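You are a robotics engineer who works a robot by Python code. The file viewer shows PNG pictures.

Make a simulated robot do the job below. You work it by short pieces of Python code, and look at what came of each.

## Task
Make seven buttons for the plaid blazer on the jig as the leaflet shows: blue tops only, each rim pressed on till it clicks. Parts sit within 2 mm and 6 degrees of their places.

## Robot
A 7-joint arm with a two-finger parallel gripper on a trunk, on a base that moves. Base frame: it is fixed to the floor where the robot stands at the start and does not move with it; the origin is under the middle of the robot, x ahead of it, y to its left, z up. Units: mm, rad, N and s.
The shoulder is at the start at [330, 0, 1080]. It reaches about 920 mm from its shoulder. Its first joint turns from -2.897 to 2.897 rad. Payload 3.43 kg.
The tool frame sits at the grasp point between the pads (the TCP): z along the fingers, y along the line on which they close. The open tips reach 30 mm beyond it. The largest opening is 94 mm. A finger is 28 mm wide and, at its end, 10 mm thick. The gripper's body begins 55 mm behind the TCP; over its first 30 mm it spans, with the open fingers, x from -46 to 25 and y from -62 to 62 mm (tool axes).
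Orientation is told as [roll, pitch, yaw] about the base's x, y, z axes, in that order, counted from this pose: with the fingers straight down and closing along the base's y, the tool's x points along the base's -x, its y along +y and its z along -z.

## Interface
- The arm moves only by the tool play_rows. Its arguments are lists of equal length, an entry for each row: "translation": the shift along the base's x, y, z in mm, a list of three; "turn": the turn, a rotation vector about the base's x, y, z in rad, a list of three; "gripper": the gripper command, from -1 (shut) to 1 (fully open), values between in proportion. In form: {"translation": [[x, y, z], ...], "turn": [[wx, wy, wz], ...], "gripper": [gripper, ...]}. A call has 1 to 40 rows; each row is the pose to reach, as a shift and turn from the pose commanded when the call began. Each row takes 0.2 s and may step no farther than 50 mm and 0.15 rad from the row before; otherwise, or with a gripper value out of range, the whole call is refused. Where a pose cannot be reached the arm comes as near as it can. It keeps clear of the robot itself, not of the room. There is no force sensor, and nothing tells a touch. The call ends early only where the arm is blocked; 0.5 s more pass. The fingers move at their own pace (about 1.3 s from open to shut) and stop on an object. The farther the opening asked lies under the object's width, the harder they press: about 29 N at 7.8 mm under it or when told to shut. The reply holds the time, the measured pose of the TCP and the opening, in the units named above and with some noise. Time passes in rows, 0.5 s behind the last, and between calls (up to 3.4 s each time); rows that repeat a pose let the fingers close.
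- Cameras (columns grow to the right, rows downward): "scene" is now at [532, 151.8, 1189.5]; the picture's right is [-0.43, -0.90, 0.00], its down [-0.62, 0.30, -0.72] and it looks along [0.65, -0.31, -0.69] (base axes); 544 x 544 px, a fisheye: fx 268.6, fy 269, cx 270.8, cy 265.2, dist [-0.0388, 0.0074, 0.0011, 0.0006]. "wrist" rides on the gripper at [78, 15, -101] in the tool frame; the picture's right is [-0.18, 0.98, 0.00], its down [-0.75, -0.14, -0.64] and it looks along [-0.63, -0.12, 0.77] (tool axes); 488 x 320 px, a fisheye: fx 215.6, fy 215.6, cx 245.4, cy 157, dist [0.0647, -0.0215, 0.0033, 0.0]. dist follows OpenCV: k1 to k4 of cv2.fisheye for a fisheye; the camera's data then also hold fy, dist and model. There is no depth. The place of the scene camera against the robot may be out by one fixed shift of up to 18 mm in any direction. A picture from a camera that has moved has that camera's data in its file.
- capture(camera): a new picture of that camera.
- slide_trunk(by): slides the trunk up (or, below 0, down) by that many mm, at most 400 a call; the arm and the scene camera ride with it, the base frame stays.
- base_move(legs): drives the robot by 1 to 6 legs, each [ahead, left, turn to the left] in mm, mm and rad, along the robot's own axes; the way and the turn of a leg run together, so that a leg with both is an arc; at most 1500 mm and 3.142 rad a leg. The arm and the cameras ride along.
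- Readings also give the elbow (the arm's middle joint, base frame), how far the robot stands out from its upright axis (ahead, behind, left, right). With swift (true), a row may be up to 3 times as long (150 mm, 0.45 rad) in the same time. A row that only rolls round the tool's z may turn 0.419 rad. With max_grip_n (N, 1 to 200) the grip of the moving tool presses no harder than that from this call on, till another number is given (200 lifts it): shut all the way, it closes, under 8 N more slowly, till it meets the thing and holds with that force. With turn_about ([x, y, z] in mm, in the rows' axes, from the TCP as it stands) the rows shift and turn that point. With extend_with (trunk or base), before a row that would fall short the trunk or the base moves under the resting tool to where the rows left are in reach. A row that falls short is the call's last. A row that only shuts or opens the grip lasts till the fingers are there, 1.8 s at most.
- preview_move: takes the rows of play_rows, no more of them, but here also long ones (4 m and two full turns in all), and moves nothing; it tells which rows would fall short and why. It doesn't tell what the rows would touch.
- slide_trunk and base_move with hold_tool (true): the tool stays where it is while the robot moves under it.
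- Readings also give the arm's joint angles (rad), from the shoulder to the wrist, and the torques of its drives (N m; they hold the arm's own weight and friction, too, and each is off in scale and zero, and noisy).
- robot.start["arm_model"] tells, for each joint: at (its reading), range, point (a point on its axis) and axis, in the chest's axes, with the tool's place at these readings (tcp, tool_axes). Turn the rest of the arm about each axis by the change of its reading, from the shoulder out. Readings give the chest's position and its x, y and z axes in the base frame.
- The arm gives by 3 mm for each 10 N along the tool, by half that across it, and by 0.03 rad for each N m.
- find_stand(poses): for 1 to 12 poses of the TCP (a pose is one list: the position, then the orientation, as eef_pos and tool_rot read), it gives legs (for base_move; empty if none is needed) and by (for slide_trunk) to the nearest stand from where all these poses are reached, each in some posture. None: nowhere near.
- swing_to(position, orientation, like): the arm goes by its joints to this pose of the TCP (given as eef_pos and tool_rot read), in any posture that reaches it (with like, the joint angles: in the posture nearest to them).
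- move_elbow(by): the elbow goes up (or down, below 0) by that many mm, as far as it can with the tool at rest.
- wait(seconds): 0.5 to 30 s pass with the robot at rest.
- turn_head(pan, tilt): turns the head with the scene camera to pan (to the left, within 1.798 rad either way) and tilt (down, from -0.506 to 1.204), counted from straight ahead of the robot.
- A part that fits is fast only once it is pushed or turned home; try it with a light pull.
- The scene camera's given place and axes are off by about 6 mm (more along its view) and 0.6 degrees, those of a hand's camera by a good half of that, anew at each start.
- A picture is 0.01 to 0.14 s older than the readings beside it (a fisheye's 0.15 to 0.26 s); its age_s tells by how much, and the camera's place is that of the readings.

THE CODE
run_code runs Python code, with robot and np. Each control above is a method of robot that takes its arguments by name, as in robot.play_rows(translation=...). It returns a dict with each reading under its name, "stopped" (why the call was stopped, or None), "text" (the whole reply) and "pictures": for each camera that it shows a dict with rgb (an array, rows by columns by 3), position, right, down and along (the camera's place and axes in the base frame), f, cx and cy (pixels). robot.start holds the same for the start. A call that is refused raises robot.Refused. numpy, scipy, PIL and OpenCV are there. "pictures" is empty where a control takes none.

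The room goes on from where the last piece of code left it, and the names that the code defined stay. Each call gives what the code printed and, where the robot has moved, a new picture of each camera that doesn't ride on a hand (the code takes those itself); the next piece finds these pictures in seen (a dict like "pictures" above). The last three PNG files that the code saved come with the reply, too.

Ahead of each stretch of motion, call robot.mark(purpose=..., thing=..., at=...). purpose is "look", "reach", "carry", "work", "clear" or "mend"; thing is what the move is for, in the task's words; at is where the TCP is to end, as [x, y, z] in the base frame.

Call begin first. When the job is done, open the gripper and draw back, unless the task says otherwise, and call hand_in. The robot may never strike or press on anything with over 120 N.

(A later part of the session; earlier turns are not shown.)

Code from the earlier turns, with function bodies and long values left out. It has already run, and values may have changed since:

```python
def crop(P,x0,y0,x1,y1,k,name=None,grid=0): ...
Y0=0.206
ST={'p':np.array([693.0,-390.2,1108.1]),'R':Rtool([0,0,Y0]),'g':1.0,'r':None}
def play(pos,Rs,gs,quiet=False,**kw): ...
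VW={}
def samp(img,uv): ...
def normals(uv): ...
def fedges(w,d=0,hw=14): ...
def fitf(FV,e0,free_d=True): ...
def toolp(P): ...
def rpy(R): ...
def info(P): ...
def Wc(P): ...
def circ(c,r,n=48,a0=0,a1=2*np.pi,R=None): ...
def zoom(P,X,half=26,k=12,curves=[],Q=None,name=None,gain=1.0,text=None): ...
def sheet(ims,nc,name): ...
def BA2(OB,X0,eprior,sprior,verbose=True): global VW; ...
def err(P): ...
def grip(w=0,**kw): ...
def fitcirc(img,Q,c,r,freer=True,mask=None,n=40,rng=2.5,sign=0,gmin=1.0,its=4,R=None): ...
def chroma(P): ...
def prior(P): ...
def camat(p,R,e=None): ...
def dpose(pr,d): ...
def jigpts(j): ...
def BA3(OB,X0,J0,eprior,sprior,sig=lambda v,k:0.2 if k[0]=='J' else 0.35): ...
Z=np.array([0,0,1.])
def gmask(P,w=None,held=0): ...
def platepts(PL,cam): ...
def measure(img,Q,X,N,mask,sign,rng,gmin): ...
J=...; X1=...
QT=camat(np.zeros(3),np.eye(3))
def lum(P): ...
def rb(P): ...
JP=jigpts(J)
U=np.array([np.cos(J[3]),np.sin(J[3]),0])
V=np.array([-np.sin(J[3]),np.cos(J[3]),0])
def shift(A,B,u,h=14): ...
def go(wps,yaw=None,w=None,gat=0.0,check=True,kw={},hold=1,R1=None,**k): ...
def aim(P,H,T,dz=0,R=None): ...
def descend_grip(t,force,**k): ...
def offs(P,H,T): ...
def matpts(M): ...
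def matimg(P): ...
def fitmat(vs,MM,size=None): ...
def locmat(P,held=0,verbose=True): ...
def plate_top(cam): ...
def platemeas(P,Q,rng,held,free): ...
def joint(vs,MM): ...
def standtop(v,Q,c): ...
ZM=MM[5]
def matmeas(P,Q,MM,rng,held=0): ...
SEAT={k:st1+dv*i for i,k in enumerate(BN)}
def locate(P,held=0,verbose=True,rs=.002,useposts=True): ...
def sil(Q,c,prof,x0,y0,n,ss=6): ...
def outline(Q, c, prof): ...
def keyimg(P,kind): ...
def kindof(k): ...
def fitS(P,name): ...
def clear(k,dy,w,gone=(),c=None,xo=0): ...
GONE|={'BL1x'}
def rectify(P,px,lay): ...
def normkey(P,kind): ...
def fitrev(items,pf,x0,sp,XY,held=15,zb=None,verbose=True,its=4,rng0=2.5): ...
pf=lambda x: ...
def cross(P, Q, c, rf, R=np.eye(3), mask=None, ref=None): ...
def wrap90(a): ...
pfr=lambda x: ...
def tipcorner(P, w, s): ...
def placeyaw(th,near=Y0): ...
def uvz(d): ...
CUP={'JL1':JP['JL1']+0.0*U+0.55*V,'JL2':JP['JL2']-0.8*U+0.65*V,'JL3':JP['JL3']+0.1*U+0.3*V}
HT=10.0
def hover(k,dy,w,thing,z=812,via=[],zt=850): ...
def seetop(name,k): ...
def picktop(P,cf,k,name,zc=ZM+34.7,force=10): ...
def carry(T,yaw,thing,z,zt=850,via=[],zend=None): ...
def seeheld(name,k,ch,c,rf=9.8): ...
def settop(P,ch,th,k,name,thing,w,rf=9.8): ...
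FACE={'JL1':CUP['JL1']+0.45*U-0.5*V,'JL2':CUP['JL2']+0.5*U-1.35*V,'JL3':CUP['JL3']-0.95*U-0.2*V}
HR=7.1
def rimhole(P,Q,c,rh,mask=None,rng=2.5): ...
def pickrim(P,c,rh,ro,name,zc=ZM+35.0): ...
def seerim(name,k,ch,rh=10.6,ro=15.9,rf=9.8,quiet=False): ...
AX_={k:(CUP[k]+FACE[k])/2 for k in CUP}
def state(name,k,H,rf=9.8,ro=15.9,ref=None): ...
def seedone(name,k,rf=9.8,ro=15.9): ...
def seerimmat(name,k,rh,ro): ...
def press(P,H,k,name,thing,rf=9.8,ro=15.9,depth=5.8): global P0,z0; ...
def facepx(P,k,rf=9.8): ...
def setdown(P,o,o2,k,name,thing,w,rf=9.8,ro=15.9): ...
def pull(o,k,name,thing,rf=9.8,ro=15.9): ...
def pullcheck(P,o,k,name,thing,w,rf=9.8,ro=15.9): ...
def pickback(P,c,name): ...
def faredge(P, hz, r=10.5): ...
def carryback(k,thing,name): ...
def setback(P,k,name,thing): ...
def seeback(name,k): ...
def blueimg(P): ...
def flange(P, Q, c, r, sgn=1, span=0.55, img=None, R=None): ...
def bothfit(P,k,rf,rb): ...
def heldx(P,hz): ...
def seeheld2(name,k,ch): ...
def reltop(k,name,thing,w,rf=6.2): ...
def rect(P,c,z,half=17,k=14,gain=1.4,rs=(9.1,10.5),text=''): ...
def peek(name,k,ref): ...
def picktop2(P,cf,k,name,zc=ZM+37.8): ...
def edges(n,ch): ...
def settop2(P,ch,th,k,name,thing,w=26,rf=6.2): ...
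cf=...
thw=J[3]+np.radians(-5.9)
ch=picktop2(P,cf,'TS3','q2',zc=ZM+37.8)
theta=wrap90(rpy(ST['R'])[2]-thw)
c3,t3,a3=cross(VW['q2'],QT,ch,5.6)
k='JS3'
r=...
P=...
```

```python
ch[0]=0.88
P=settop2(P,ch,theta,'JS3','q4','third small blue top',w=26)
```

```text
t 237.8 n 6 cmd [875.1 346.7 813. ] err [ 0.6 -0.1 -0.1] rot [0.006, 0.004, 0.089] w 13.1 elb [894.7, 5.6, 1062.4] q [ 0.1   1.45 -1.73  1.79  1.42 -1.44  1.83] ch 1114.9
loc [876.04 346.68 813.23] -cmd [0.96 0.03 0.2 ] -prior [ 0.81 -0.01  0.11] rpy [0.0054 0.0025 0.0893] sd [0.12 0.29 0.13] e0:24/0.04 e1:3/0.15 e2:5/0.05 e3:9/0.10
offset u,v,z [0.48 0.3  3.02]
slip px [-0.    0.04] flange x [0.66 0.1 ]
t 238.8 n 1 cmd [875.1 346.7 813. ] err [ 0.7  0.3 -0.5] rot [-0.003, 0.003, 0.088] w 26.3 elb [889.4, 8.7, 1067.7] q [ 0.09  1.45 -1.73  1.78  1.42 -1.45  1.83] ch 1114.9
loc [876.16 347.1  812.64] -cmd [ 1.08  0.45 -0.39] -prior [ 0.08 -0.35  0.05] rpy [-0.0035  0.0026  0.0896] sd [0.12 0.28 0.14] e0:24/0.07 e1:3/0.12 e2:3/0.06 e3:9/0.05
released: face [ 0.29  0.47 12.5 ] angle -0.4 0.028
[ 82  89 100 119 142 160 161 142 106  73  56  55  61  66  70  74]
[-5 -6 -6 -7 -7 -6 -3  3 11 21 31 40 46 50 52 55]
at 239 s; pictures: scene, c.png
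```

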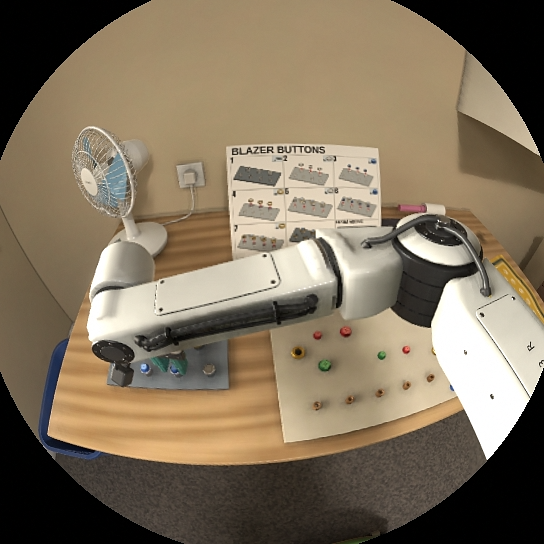

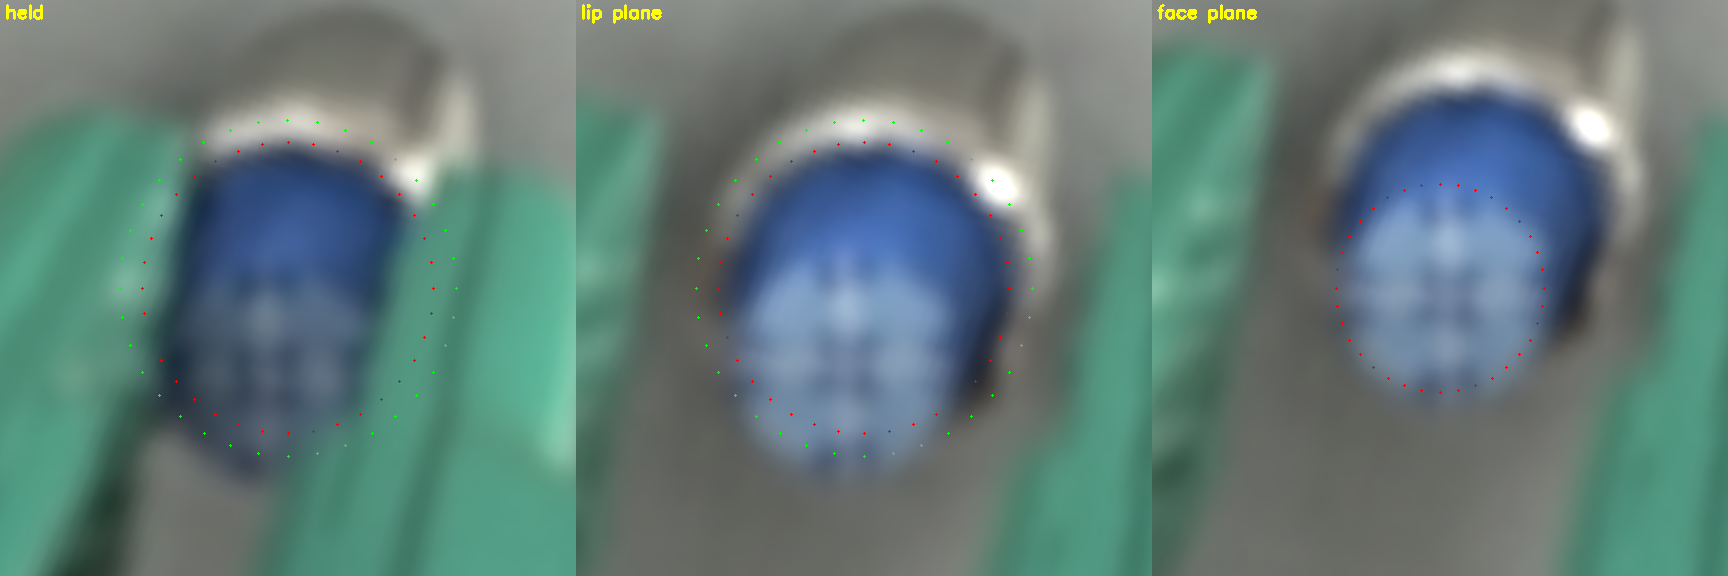

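```python
AX_['JS3']=CUP['JS3']+0.12*U+0.35*V
print([(round(d,2),clear('TS4',d,26)) for d in (-0.6,-0.51,-0.4,-0.3,-0.2)])
r=hover('TS4',-0.51,None,'fourth small blue top',z=814,via=[[895,0,850]])
if r: P,cf,th=seetop('r1','TS4')
```

```text
[(-0.6, (np.float64(13.842271460030563), 'BS3')), (-0.51, (np.float64(14.95860601912349), 'BS3')), (-0.4, (np.float64(16.752559316214597), 'BS3')), (-0.3, (np.float64(18.437277969402654), 'BS3')), (-0.2, (np.float64(19.501733646260718), 'BS3'))]
t 242.9 n 20 cmd [ 874.6 -219.5  814. ] err [ 0.6 -0.6  0.4] rot [0.002, 0.003, -0.298] w 26.3 elb [618.5, -433.5, 1110.8] q [ 1.63  1.6  -1.92  2.4   1.33 -1.32  1.3 ] ch 1113.4
pose-cmd [ 1.07 -0.61  0.2 ] face [ 876.46 -219.67  764.3 ] from map [ 1.9 -0.2  0. ] angle -29.7 0.035
at 243 s; pictures: scene, a.png, b.png
```

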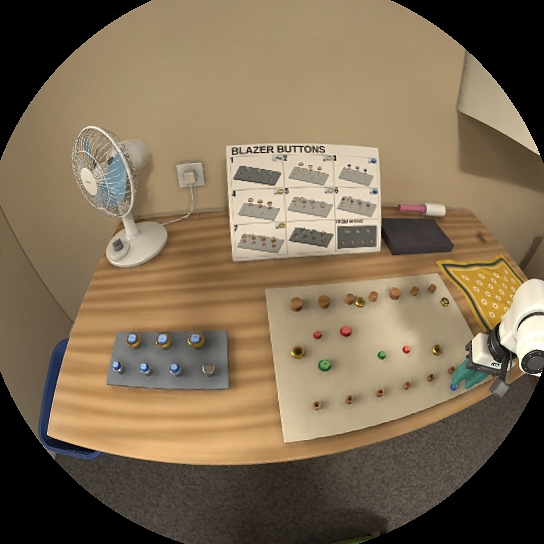

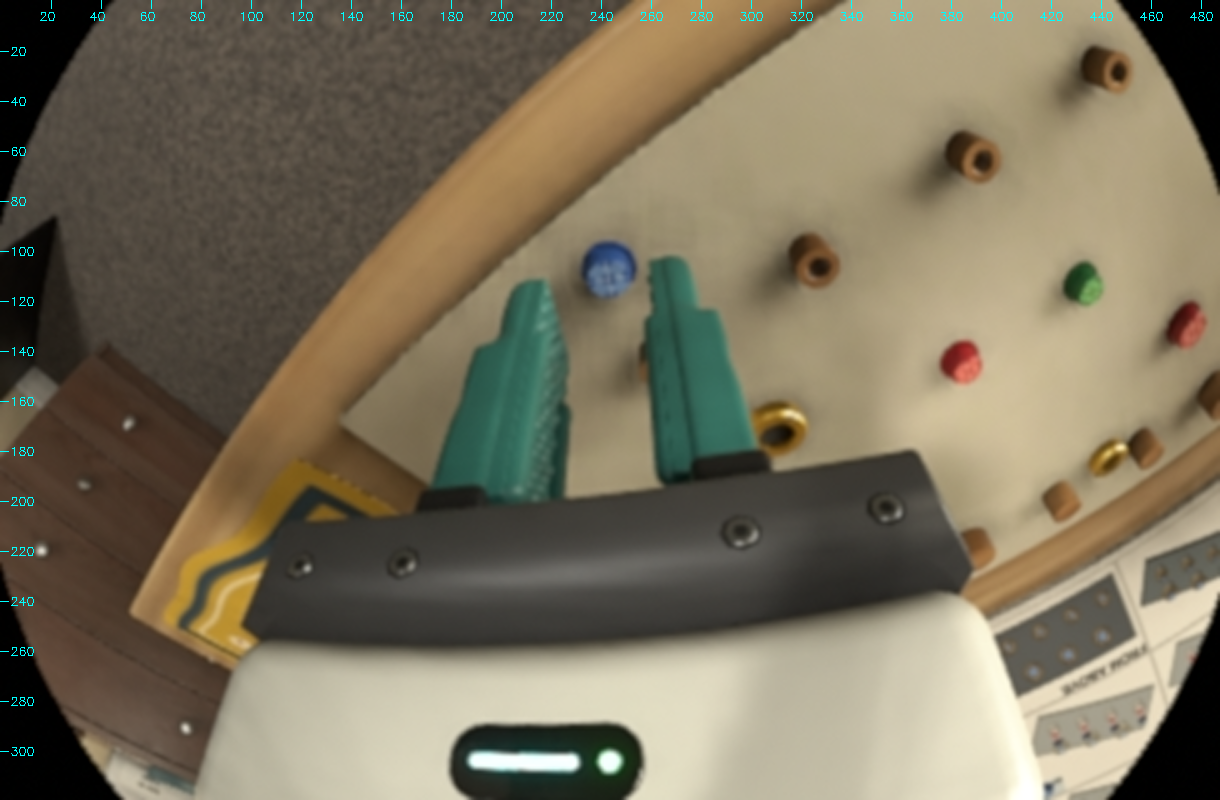

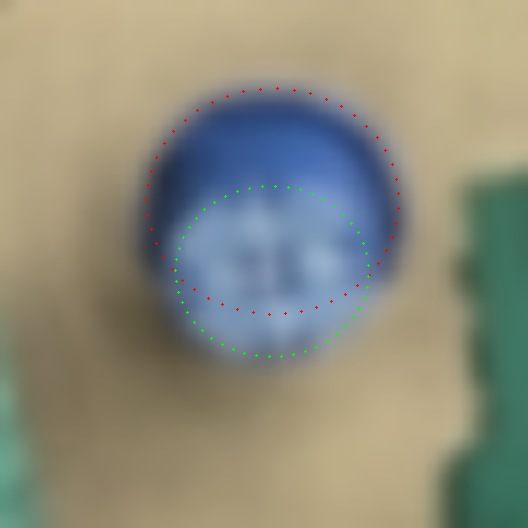

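```python
thw=J[3]+np.radians(-30.0); ch=picktop2(P,cf,'TS4','r2',zc=ZM+37.8); theta=wrap90(rpy(ST['R'])[2]-thw); print('theta pre',np.degrees(theta))
```

```text
t 245.7 n 6 cmd [ 875.6 -218.8  792.1] err [ 1.5 -0.7 -0.2] rot [-0.005, 0.001, -0.306] w 13.3 elb [627.0, -431.4, 1094.8] q [ 1.61  1.56 -1.97  2.38  1.26 -1.31  1.32] ch 1113.4
pose-cmd [ 0.99 -0.29 -0.48] flange x [-0.38  0.51] ch [ 0.97 -0.4  27.32] w 13.3
theta pre 0.10664213382191216
at 246 s; pictures: scene, b.png
```

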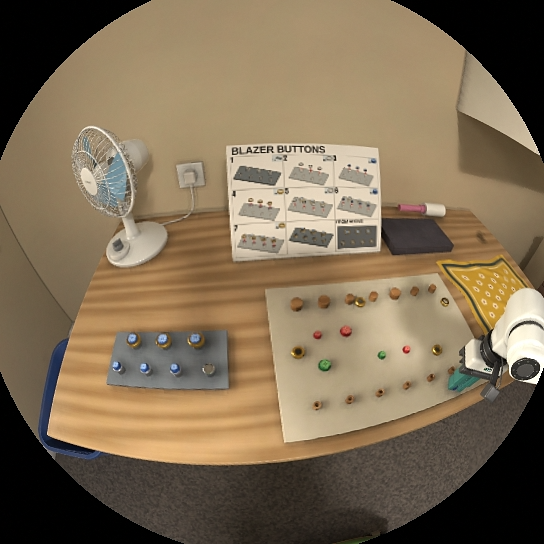

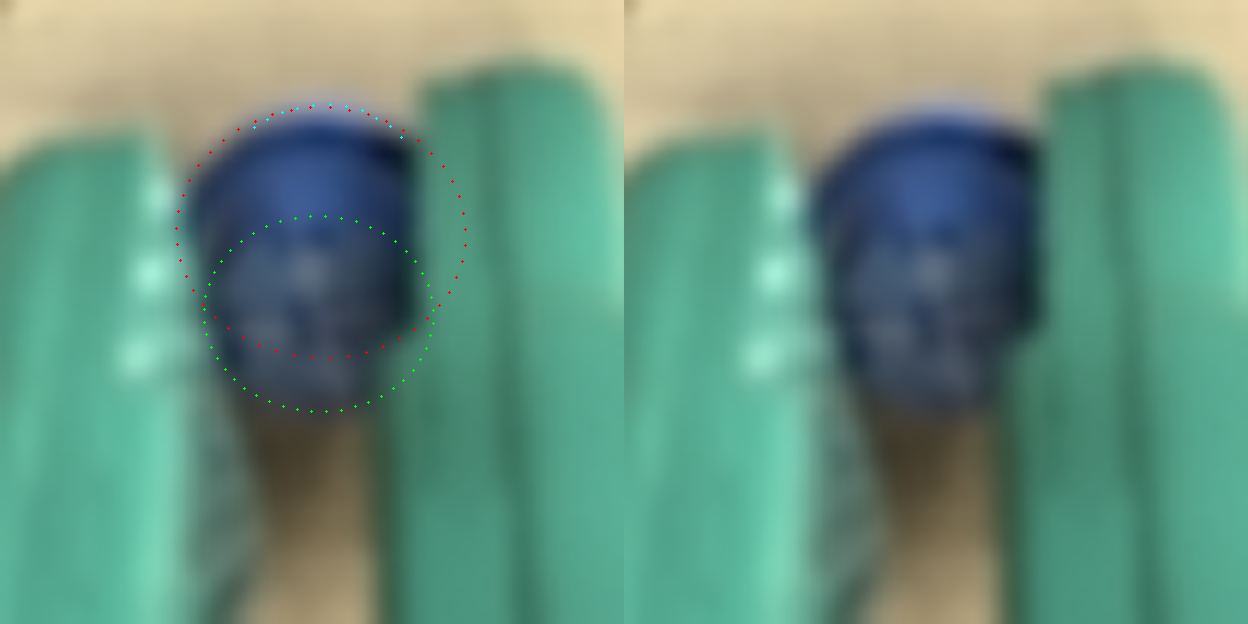

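```python
GONE.add('TS4'); k='JS4'; ch[0]=0.9
r=carry(CUP[k]+(ch[0]-0.8)*U+0.3*V,placeyaw(theta),'fourth small blue top',772.34+ch[2]+HT+12.5,zt=852,zend=812,via=[[893,0,852]])
if r: P=seeheld2('r3',k,ch); edges('q3',ch); edges('r3',ch)
```

```text
t 249.9 n 20 cmd [888.7 283.8 822.2] err [ 1.  -1.2 -0.1] rot [0.004, 0.003, 0.219] w 13.3 elb [901.7, -57.3, 1076.3] q [ 0.27  1.48 -1.75  1.95  1.42 -1.43  1.68] ch 1120.8
loc [889.7  284.02 822.5 ] -cmd [1.02 0.27 0.35] -prior [0.52 0.78 0.23] rpy [0.0031 0.0027 0.2192] sd [0.16 0.23 0.34] e0:24/0.10 e1:3/0.12 e2:4/0.07 e3:9/0.08
flange x [-0.72  0.8 ]
offset u,v,z [ 0.15  0.06 12.85]
q3 [-7 -4  2 15 30 42 47 48 49 51 51 51 48 43 36 30 25 23 21 20 19 18 17 17 16 16 15 13  9  5  1 -1 -1 -1 -1 -1]
q3 [83 86 87 86 76 63 60 69 75 76 76 75 75 73 72 76 83 85 80 71 67 67 60 58 62 63 59 55 66 86 98 99 96 96 97 97]
r3 [-6 -4  2 14 26 31 31 29 27 27 26 26 24 22 19 15 11  9  8  8  8  8  8  7  6  6  5  5  3  1 -1 -2 -2 -2 -2 -2]
r3 [74 74 74 77 78 58 40 44 52 53 51 49 47 40 32 33 39 42 41 36 32 31 29 31 34 37 36 32 44 72 92 97 95 94 94 94]
at 250 s; pictures: scene, c.png
```

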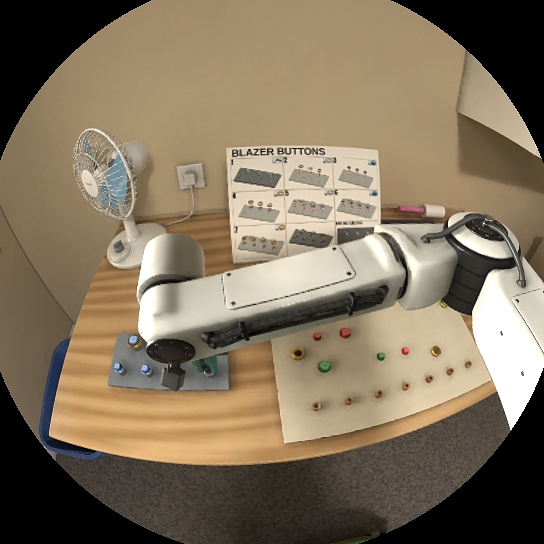

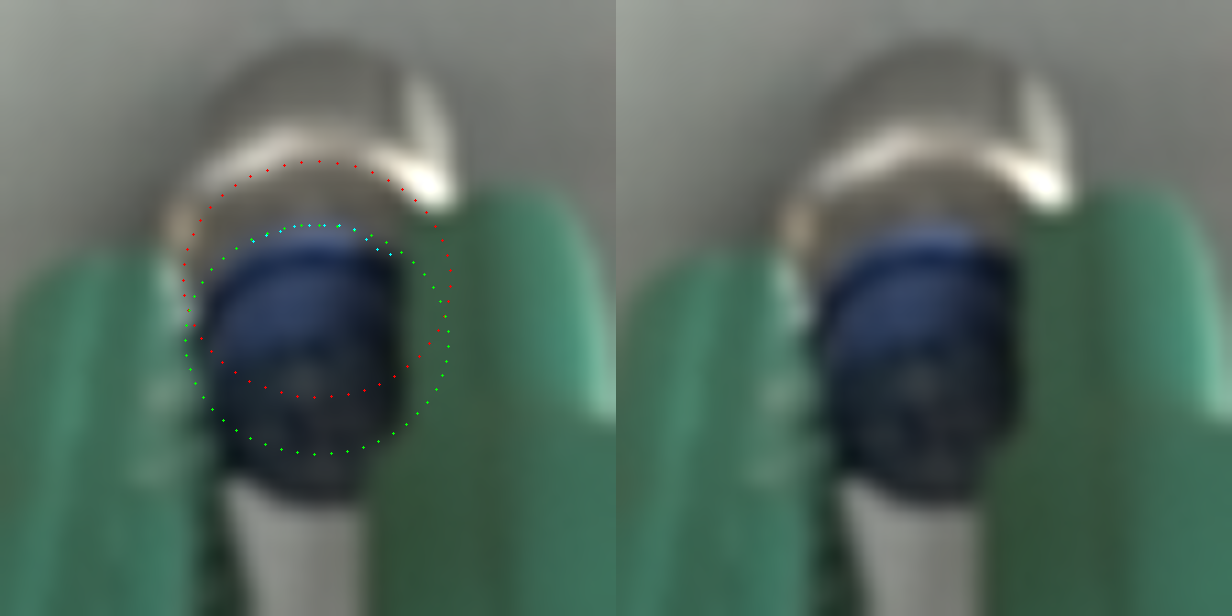

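```python
ch[0]=0.98
P=settop2(P,ch,theta,'JS4','r4','fourth small blue top',w=26)
```

```text
t 251.2 n 6 cmd [888.7 283.8 811.7] err [ 0.5 -1.2 -0.3] rot [0.004, 0.003, 0.219] w 13.3 elb [896.4, -57.8, 1070.7] q [ 0.27  1.46 -1.77  1.94  1.4  -1.42  1.68] ch 1120.9
loc [889.36 283.24 811.5 ] -cmd [ 0.65 -0.57 -0.21] -prior [-0.43 -0.05 -0.39] rpy [0.0026 0.0035 0.2186] sd [0.16 0.21 0.34] e0:24/0.13 e1:3/0.19 e2:4/0.03 e3:8/0.04
offset u,v,z [-0.46 -0.65  1.85]
slip px [-0.04 -0.09] flange x [-0.07 -0.3 ]
t 252.0 n 1 cmd [888.7 283.8 811.7] err [ 0.7 -1.2 -0.8] rot [0.004, 0.003, 0.219] w 26.1 elb [896.4, -57.8, 1070.7] q [ 0.27  1.46 -1.77  1.94  1.4  -1.42  1.68] ch 1120.8
loc [889.54 283.26 810.85] -cmd [ 0.84 -0.54 -0.86] -prior [-0.44 -0.05 -0.53] rpy [0.0024 0.0036 0.2187] sd [0.16 0.22 0.34] e0:24/0.12 e1:3/0.16 e2:3/0.01 e3:8/0.04
released: face [-0.54 -0.67 12.5 ] angle -0.7 0.021
[ 91 100 109 113 112 104  88  67  52  47  48  53  57  60  63  64]
[ -8  -9 -10 -10  -9  -6   1  10  19  27  33  36  37  37  38  39]
at 252 s; pictures: scene, c.png
```

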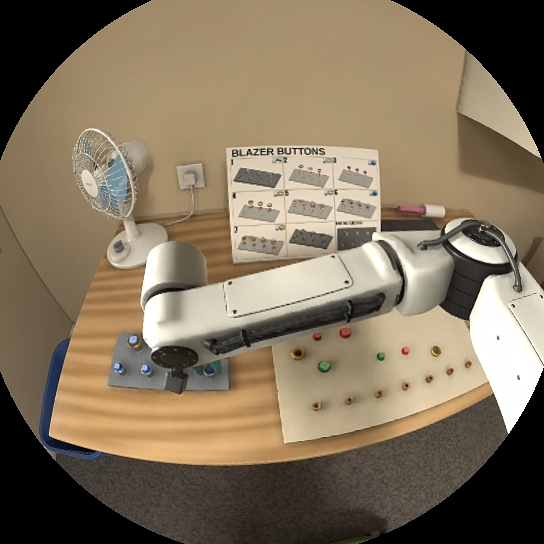

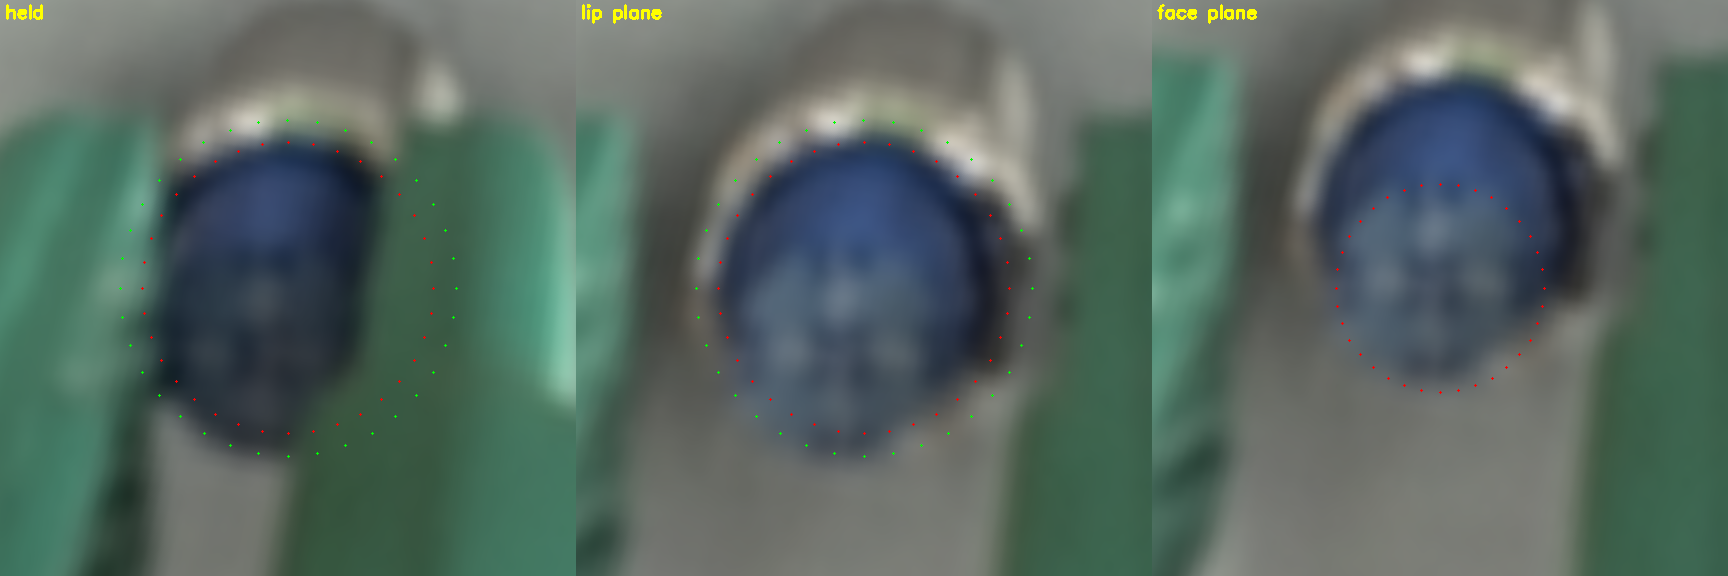

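```python
AX_['JS4']=CUP['JS4']-0.5*U-0.45*V
print({k:uvz(AX_[k]-JP[k]) for k in AX_},{k:uvz(FACE[k]-JP[k]) for k in FACE})
print(clear('RS1',0,37))
r=hover('RS1',0,37,'first small rim',z=812)
if r: P,c,ok=seerimmat('s1','RS1',7.1,12.4); print(ok)
```

```text
{'JL1': array([0.23, 0.3 , 0.  ]), 'JL2': array([-0.3, -0.6,  0. ]), 'JL3': array([-0.65,  0.2 ,  0.  ]), 'JS1': array([0.02, 0.55, 0.  ]), 'JS2': array([-0.4,  0.1,  0. ]), 'JS3': array([0. , 0.6, 0. ]), 'JS4': array([-0.5 , -0.15,  0.  ])} {'JL1': array([0.45, 0.05, 0.  ]), 'JL2': array([-0.3, -0.7,  0. ]), 'JL3': array([-0.85,  0.1 ,  0.  ]), 'JS1': array([0.05, 0.57, 0.  ]), 'JS2': array([-0.31,  0.06,  0.  ]), 'JS3': array([0.17, 0.72, 0.  ]), 'JS4': array([-0.54, -0.37,  0.  ])}
(np.float64(15.0891084131283), 'gr1')
t 254.5 n 12 cmd [954.4 123.3 812. ] err [-0.5 -0.8 -1. ] rot [-0.001, 0.0, 0.209] w 37.7 elb [874.0, -207.3, 1079.6] q [ 0.68  1.48 -1.81  2.08  1.37 -1.4   1.43] ch 1120.8
pose-cmd [ 0.72 -0.34 -1.35] hole [954.37 123.44 761.4 ] 6.98 0.05 from map [-0.1  0.1  0. ]
True
at 255 s; pictures: scene, a.png, c.png
```

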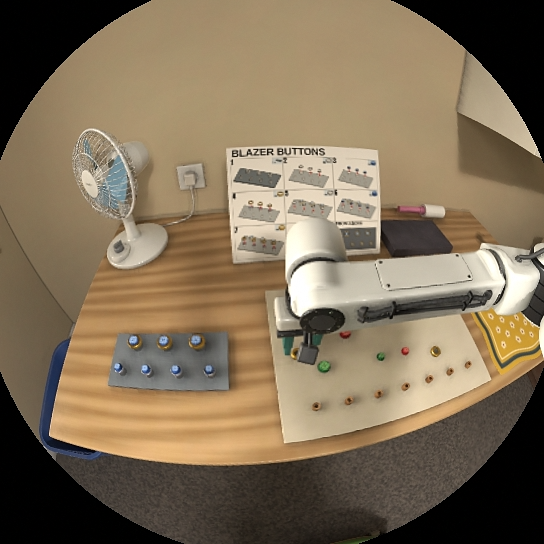

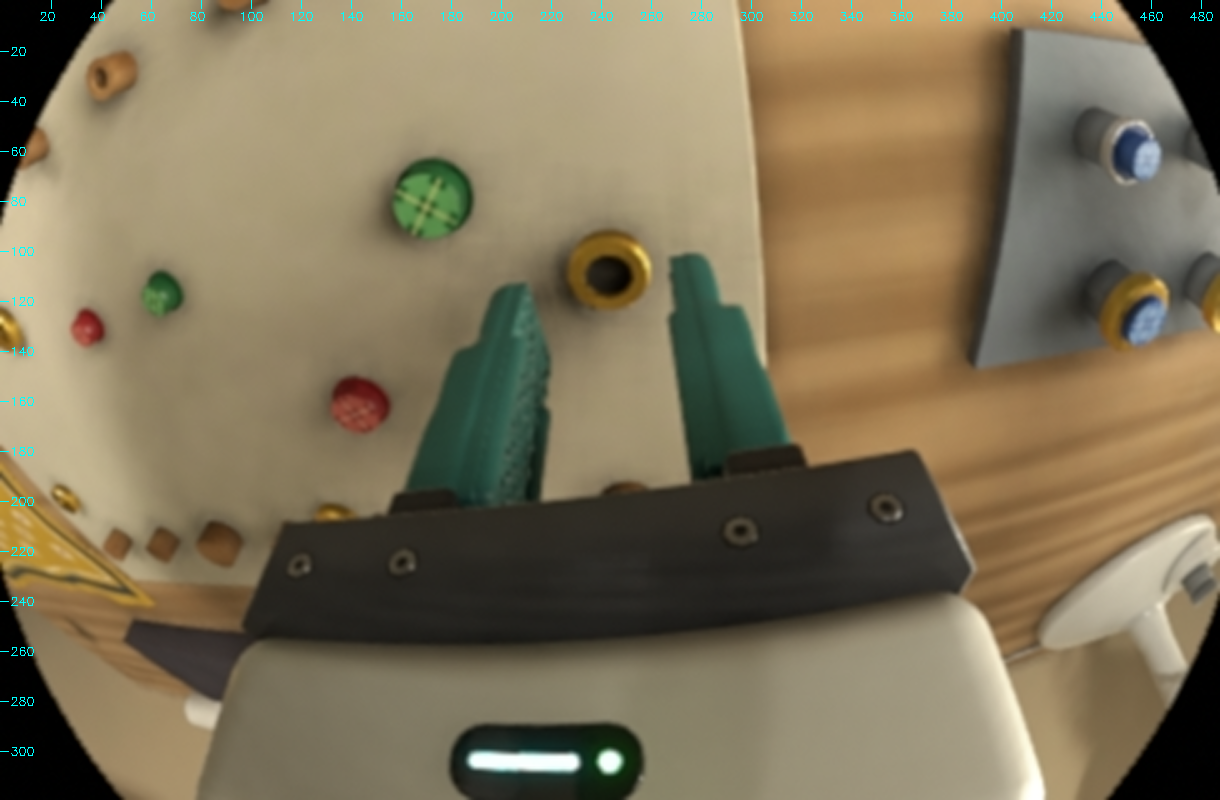

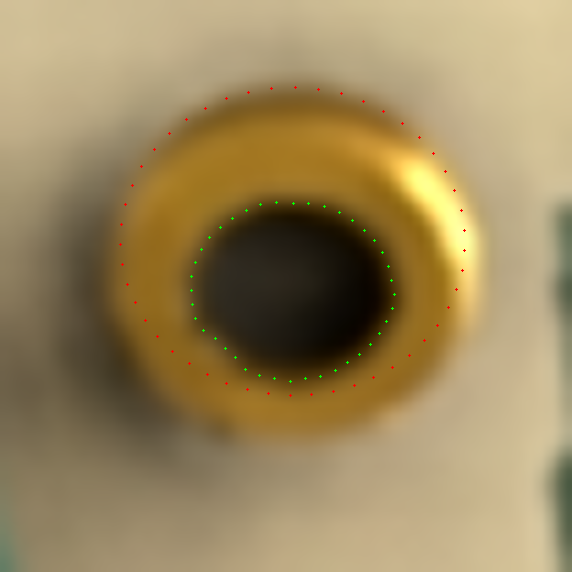

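```python
ch=pickrim(P,c,7.1,12.4,'s2',zc=ZM+35.3); print(ST['r']['gripper_width'])
```

```text
t 256.5 n 6 cmd [953.6 124.2 789.6] err [ 0.7 -0.9 -0.6] rot [-0.001, 0.0, 0.209] w 24.7 elb [875.7, -203.6, 1067.3] q [ 0.67  1.46 -1.85  2.06  1.34 -1.38  1.43] ch 1117.7
pose-cmd [ 0.84 -0.77 -0.12] hole in tool [-1.41 -0.29 27.95] 6.95 0.14
24.7
at 257 s; pictures: scene, b.png
```

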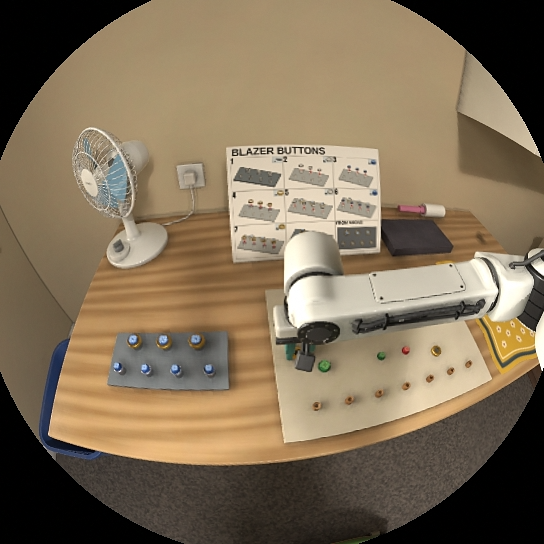

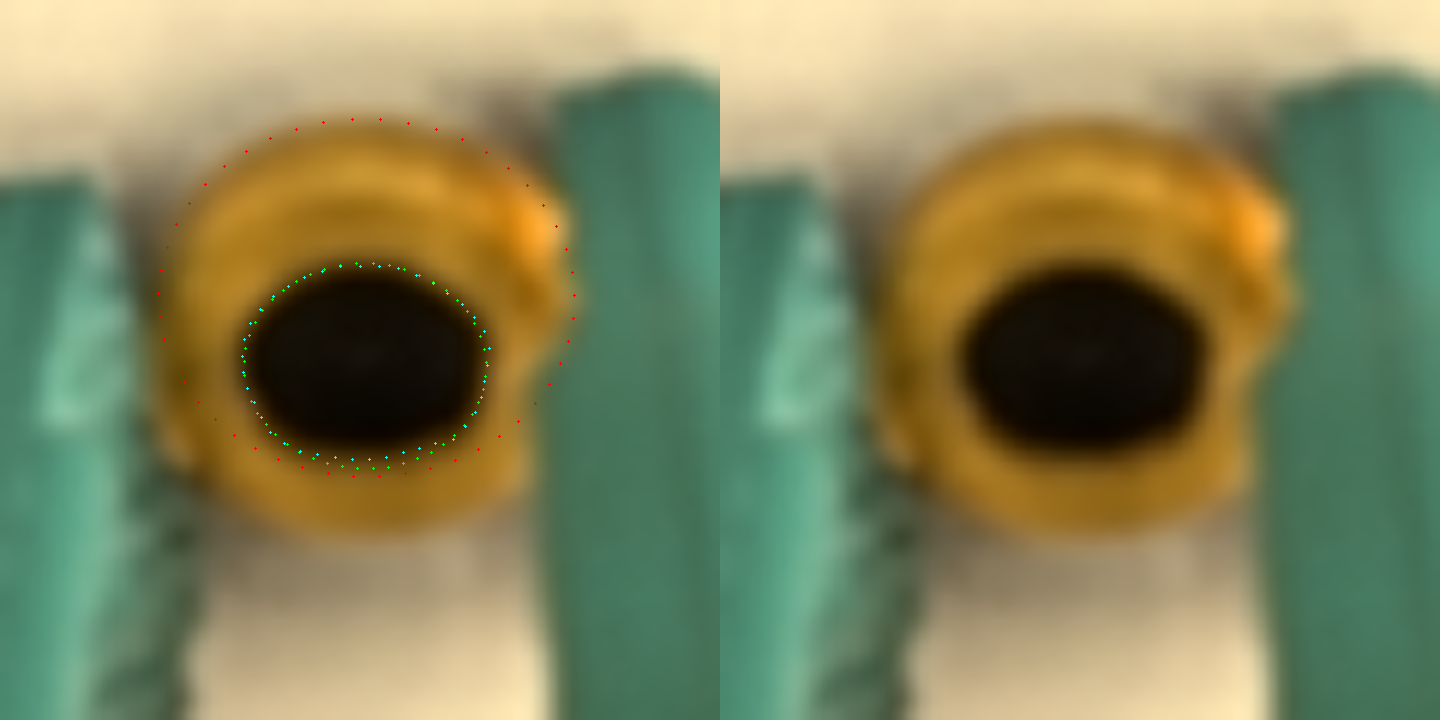

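```python
GONE.add('RS1'); k='JS1'; H=ch+Z*HR+np.array([0.15,0,-0.25]); print(H)
r=carry(AX_[k]-0.8*U+0.3*V+U*H[0],Y0,'first small rim',822.5,zend=806)
if r:
    P,c2,o,im=seerim('s3',k,ch,rh=7.1,ro=12.4,rf=6.2); sheet([im,zoom(P,ch,31,10,Q=QT,gain=1.4)],2,'c.png')
```

```text
[-1.26148198 -0.28645423 34.80421087]
t 260.0 n 17 cmd [845.  471.5 822.5] err [ 0.   0.5 -1.6] rot [-0.001, 0.0, 0.209] w 24.7 elb [840.1, 133.3, 1072.6] q [-0.27  1.47 -1.68  1.37  1.49 -1.44  1.65] ch 1116.2
loc [846.14 471.99 821.74] -cmd [ 1.17  0.54 -0.76] -prior [ 0.71 -0.17  0.71] rpy [-0.0022  0.0012  0.2082] sd [0.13 0.19 0.4 ] e0:23/0.09 e1:1/0.15 e2:8/0.05 e3:6/0.08
hole in tool [-1.48 -0.43 27.95] 7.29 0.14 offset u,v,z [ 0.61  0.04 14.34]
at 260 s; pictures: scene, c.png
```

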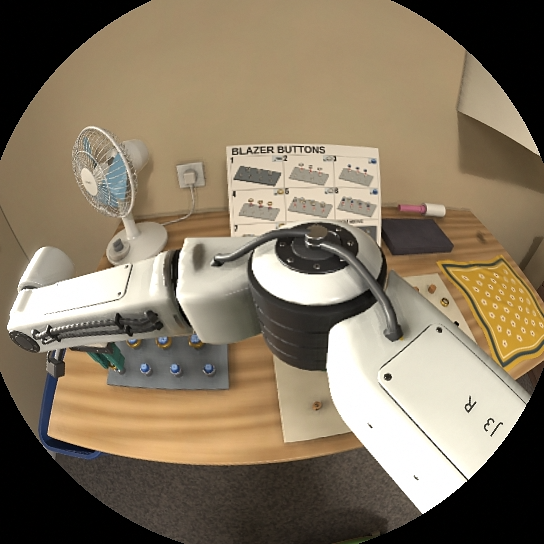

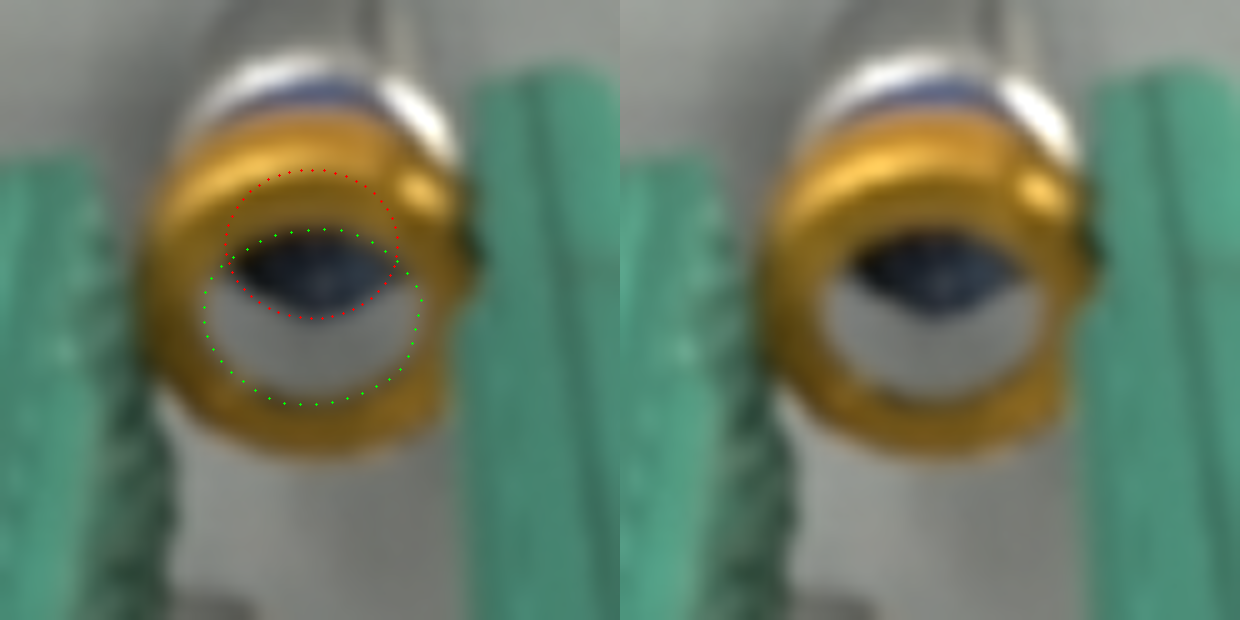

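```python
H[1]=-0.36; P0=P; t=aim(P,H,AX_[k],0); z0=t[2]
r=go([t+Z*2.6],vmax=5,dec=3,acc=8,hold=2)
P,o,im=state('s4',k,H,6.2,12.4,ref=P0); sheet([im,rect(P,AX_[k],12.5,half=20,k=16,rs=(6.5,),text='face plane')],2,'c.png')
```

```text
t 261.6 n 6 cmd [844.6 471.2 810.5] err [ 1.2  0.8 -0.6] rot [-0.001, 0.0, 0.209] w 24.7 elb [839.0, 130.7, 1064.6] q [-0.27  1.45 -1.69  1.36  1.48 -1.43  1.65] ch 1116.2
s4 cmd 2.6 rim [0.1  0.03 3.04] give 0.4 rpy [-0.001   0.0018  0.2081] face [-0.15  0.13] ang 0.9 face px [241.81 128.8 ] rim px shift [-0.08 -0.02] w 24.7 tq [27.71, 14.59]
at 262 s; pictures: scene, c.png
```

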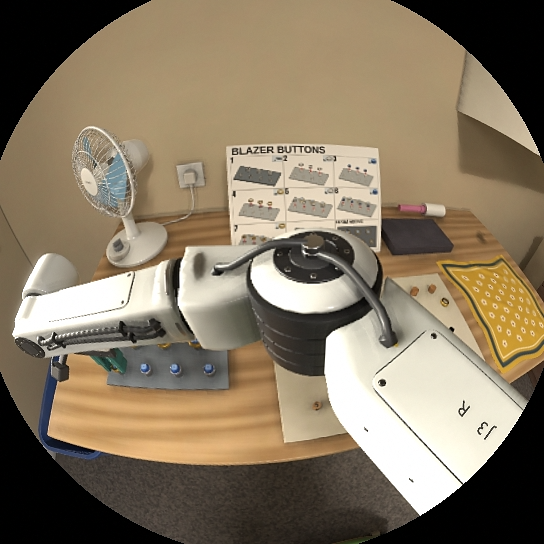

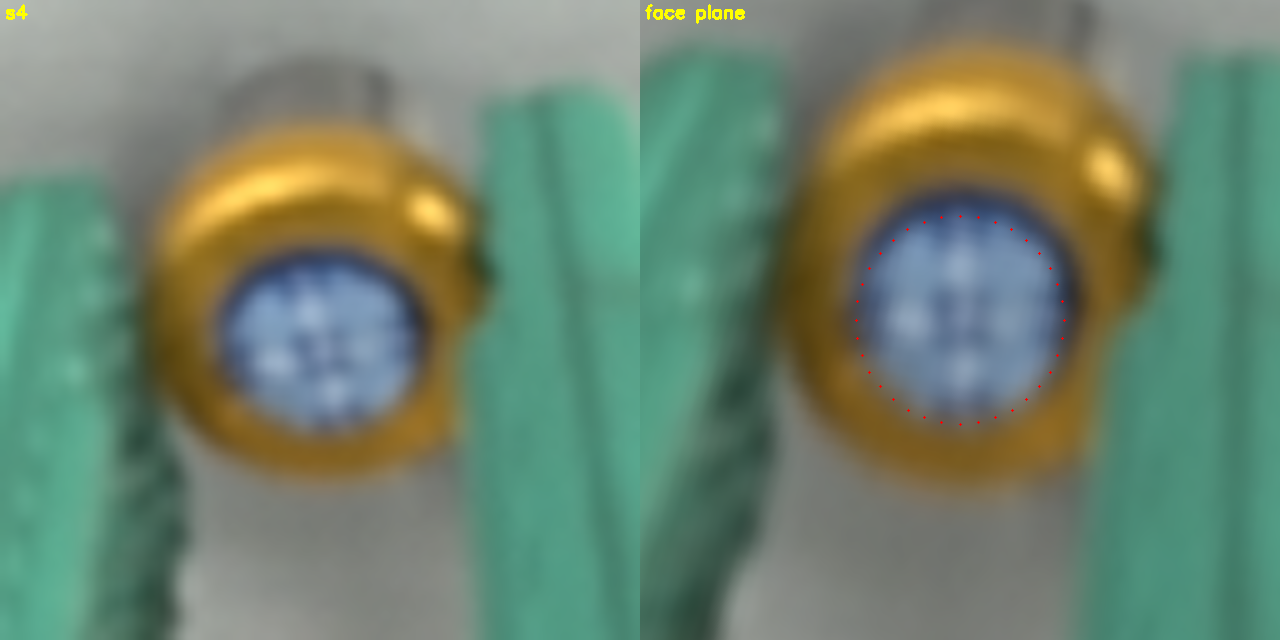

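```python
def press2(k,name,thing,depth=5.8):
    p0=ST['p'].copy(); robot.mark(purpose='work',thing='press %s home'%thing,at=np.round(np.r_[p0[:2],z0]).tolist())
    zz=[0.8,-1.2,-3.2,-5.0,-depth,-depth,-depth]
    pos=np.array([np.r_[p0[:2]+U[:2]*0.4*np.clip(-z/5.8,0,1),z0+z] for z in zz])
    r=play(pos,[ST['R']]*len(pos),[ST['g']]*len(pos))
    return state(name,k,H,6.2,12.4,ref=P0)
P,o,im=press2(k,'s5','first small rim'); sheet([im,rect(P,AX_[k],12.5,half=20,k=16,rs=(6.5,),text='face plane')],2,'c.png')
print('face px in hand',facepx(P,k,6.2))
```

```text
t 263.1 n 7 cmd [845.  471.3 802.1] err [ 1.  -0.3  4.6] rot [-0.003, 0.0, 0.209] w 24.7 elb [837.3, 130.3, 1065.0] q [-0.28  1.44 -1.69  1.35  1.47 -1.43  1.64] ch 1116.4
s5 cmd -5.8 rim [ 0.43 -0.11 -0.64] give 5.2 rpy [-0.0016  0.0013  0.2082] face [-0.28  0.18] ang 0.8 face px [241.86 131.16] rim px shift [-0.06 -0.44] w 24.7 tq [21.77, 9.45]
face px in hand [241.86515879 131.15813893]
at 263 s; pictures: scene, c.png
```

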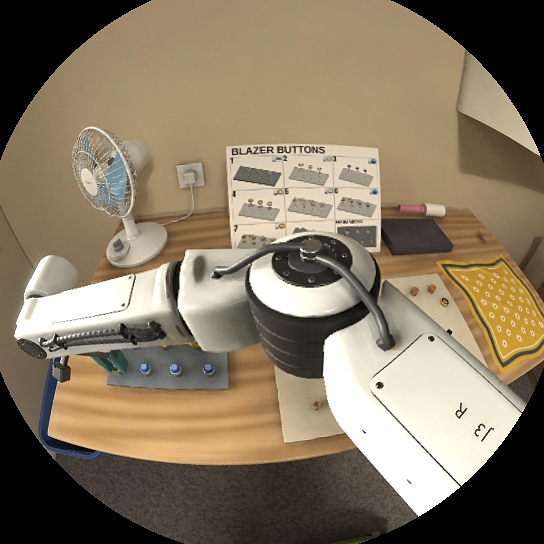

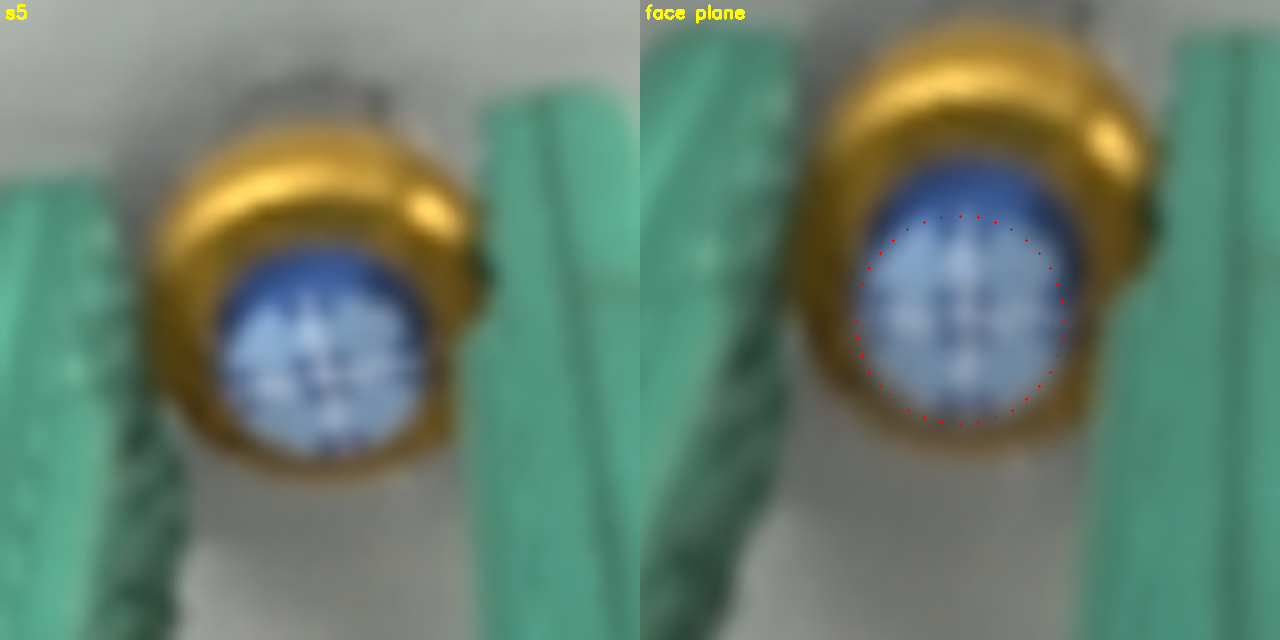

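```python
P2,o2=pullcheck(P,o,k,'s6','first small',37,rf=6.2,ro=12.4)
```

```text
t 264.5 n 6 cmd [844.6 471.2 810.9] err [0.9 0.8 0.4] rot [-0.003, 0.0, 0.209] w 24.7 elb [838.7, 129.6, 1062.4] q [-0.27  1.44 -1.68  1.36  1.47 -1.44  1.65] ch 1116.2
s6p cmd 3.0 rim [ 0.04 -0.26  2.61] give -0.4 rpy [-0.0014  0.0013  0.2077] face [ 1.36 -0.41] ang 1.1 face px [241.92 131.11] rim px shift [-0.1  -0.52] w 24.7 tq [28.56, 15.12]
lift 3.2 face moved in hand, px [ 0.04 -0.05]
recentre [ 0.19 -0.29  0.  ]
t 265.5 n 3 cmd [844.8 471.  807.5] err [ 0.1 -0.3 -0.3] rot [-0.001, -0.002, 0.209] w 24.7 elb [837.9, 130.0, 1065.2] q [-0.27  1.45 -1.7   1.36  1.48 -1.42  1.65] ch 1116.1
t 266.2 n 1 cmd [844.8 471.  807.5] err [ 0.2 -0.2 -0.8] rot [-0.001, -0.002, 0.209] w 37.3 elb [837.9, 130.0, 1065.2] q [-0.27  1.45 -1.7   1.36  1.48 -1.42  1.65] ch 1116.1
JS1 face from post [-0.52  0.11 12.5 ] angle -0.1 0.039
at 266 s; pictures: scene, b.png
```

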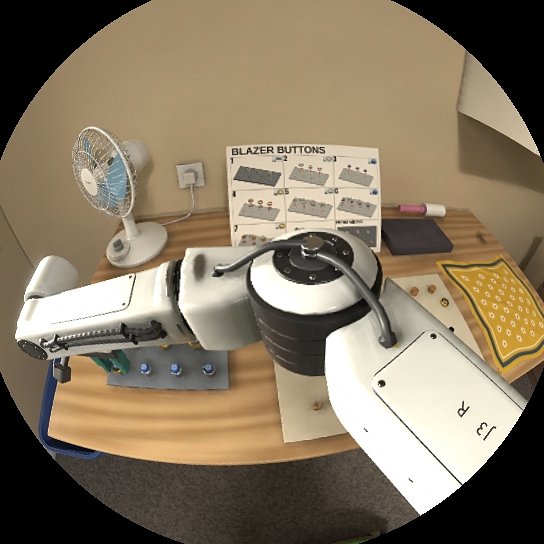

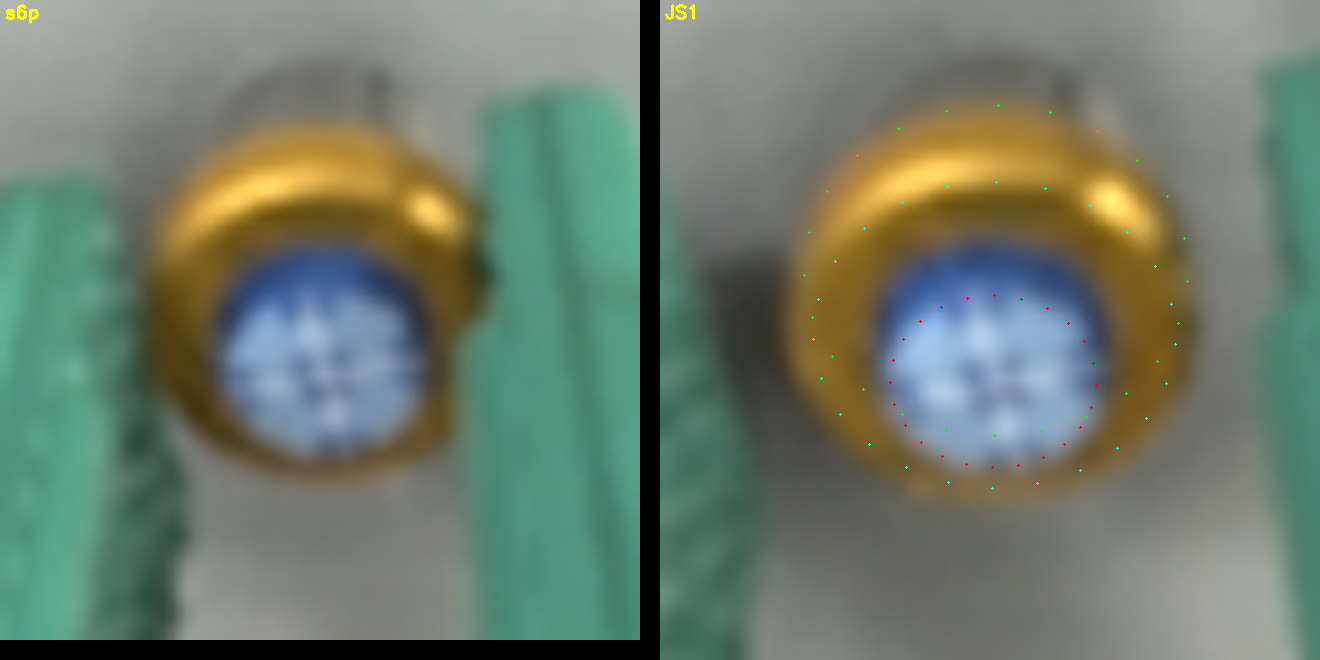

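```python
Po=VW['o1']; Qo=Po['Q']
c2,rr,m,e=rimhole(Po,Qo,np.r_[X1['RS2'][:2],ZM+HR],7.1,rng=3.5); print(c2.round(1),rr,e,X1['RS2'],X1['P3'],X1['P4'])
cur=[]
for k_ in ['P3','P4']:
    for z in (ZM,ZM+16): cur.append(circ(np.r_[X1[k_][:2],z],9.5,24))
sheet([zoom(Po,c2,55,9,cur+[circ(c2-Z*HR,12.4,24)],Q=Qo,gain=1.2)],1,'a.png')
for w_ in (33,35): print(w_,[(round(d,2),round(float(clear('RS2',d,w_)[0]),1),clear('RS2',d,w_)[1]) for d in list(np.arange(1.0,1.8,0.1))+list(np.arange(-1.9,-1.1,0.1))])
```

```text
[1095.4  -14.8  761.4] 7.080660687827394 0.05733103632198436 [1094.05359116  -15.00413436  759.09699174] [1097.93910897   11.27281854  763.29699174] [1111.48473213  -49.64341566  763.29699174]
33 [(np.float64(1.0), 2.2, 'P4'), (np.float64(1.1), 4.9, 'P4'), (np.float64(1.2), 7.3, 'P4'), (np.float64(1.3), 9.0, 'P3'), (np.float64(1.4), 6.8, 'P3'), (np.float64(1.5), 4.7, 'P3'), (np.float64(1.6), 2.5, 'P3'), (np.float64(1.7), 0.4, 'P3'), (np.float64(-1.9), 8.2, 'P4'), (np.float64(-1.8), 8.1, 'P3'), (np.float64(-1.7), 5.9, 'P3'), (np.float64(-1.6), 3.8, 'P3'), (np.float64(-1.5), 1.6, 'P3'), (np.float64(-1.4), -0.4, 'P3'), (np.float64(-1.3), -2.4, 'P3'), (np.float64(-1.2), -4.1, 'P3')]
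35 [(np.float64(1.0), 2.1, 'P4'), (np.float64(1.1), 4.9, 'P4'), (np.float64(1.2), 7.3, 'P4'), (np.float64(1.3), 9.4, 'P4'), (np.float64(1.4), 7.6, 'P3'), (np.float64(1.5), 5.3, 'P3'), (np.float64(1.6), 3.1, 'P3'), (np.float64(1.7), 0.9, 'P3'), (np.float64(-1.9), 8.2, 'P4'), (np.float64(-1.8), 8.8, 'P3'), (np.float64(-1.7), 6.6, 'P3'), (np.float64(-1.6), 4.4, 'P3'), (np.float64(-1.5), 2.2, 'P3'), (np.float64(-1.4), -0.1, 'P3'), (np.float64(-1.3), -2.4, 'P3'), (np.float64(-1.2), -4.1, 'P3')]
at 266 s; pictures: a.png
```

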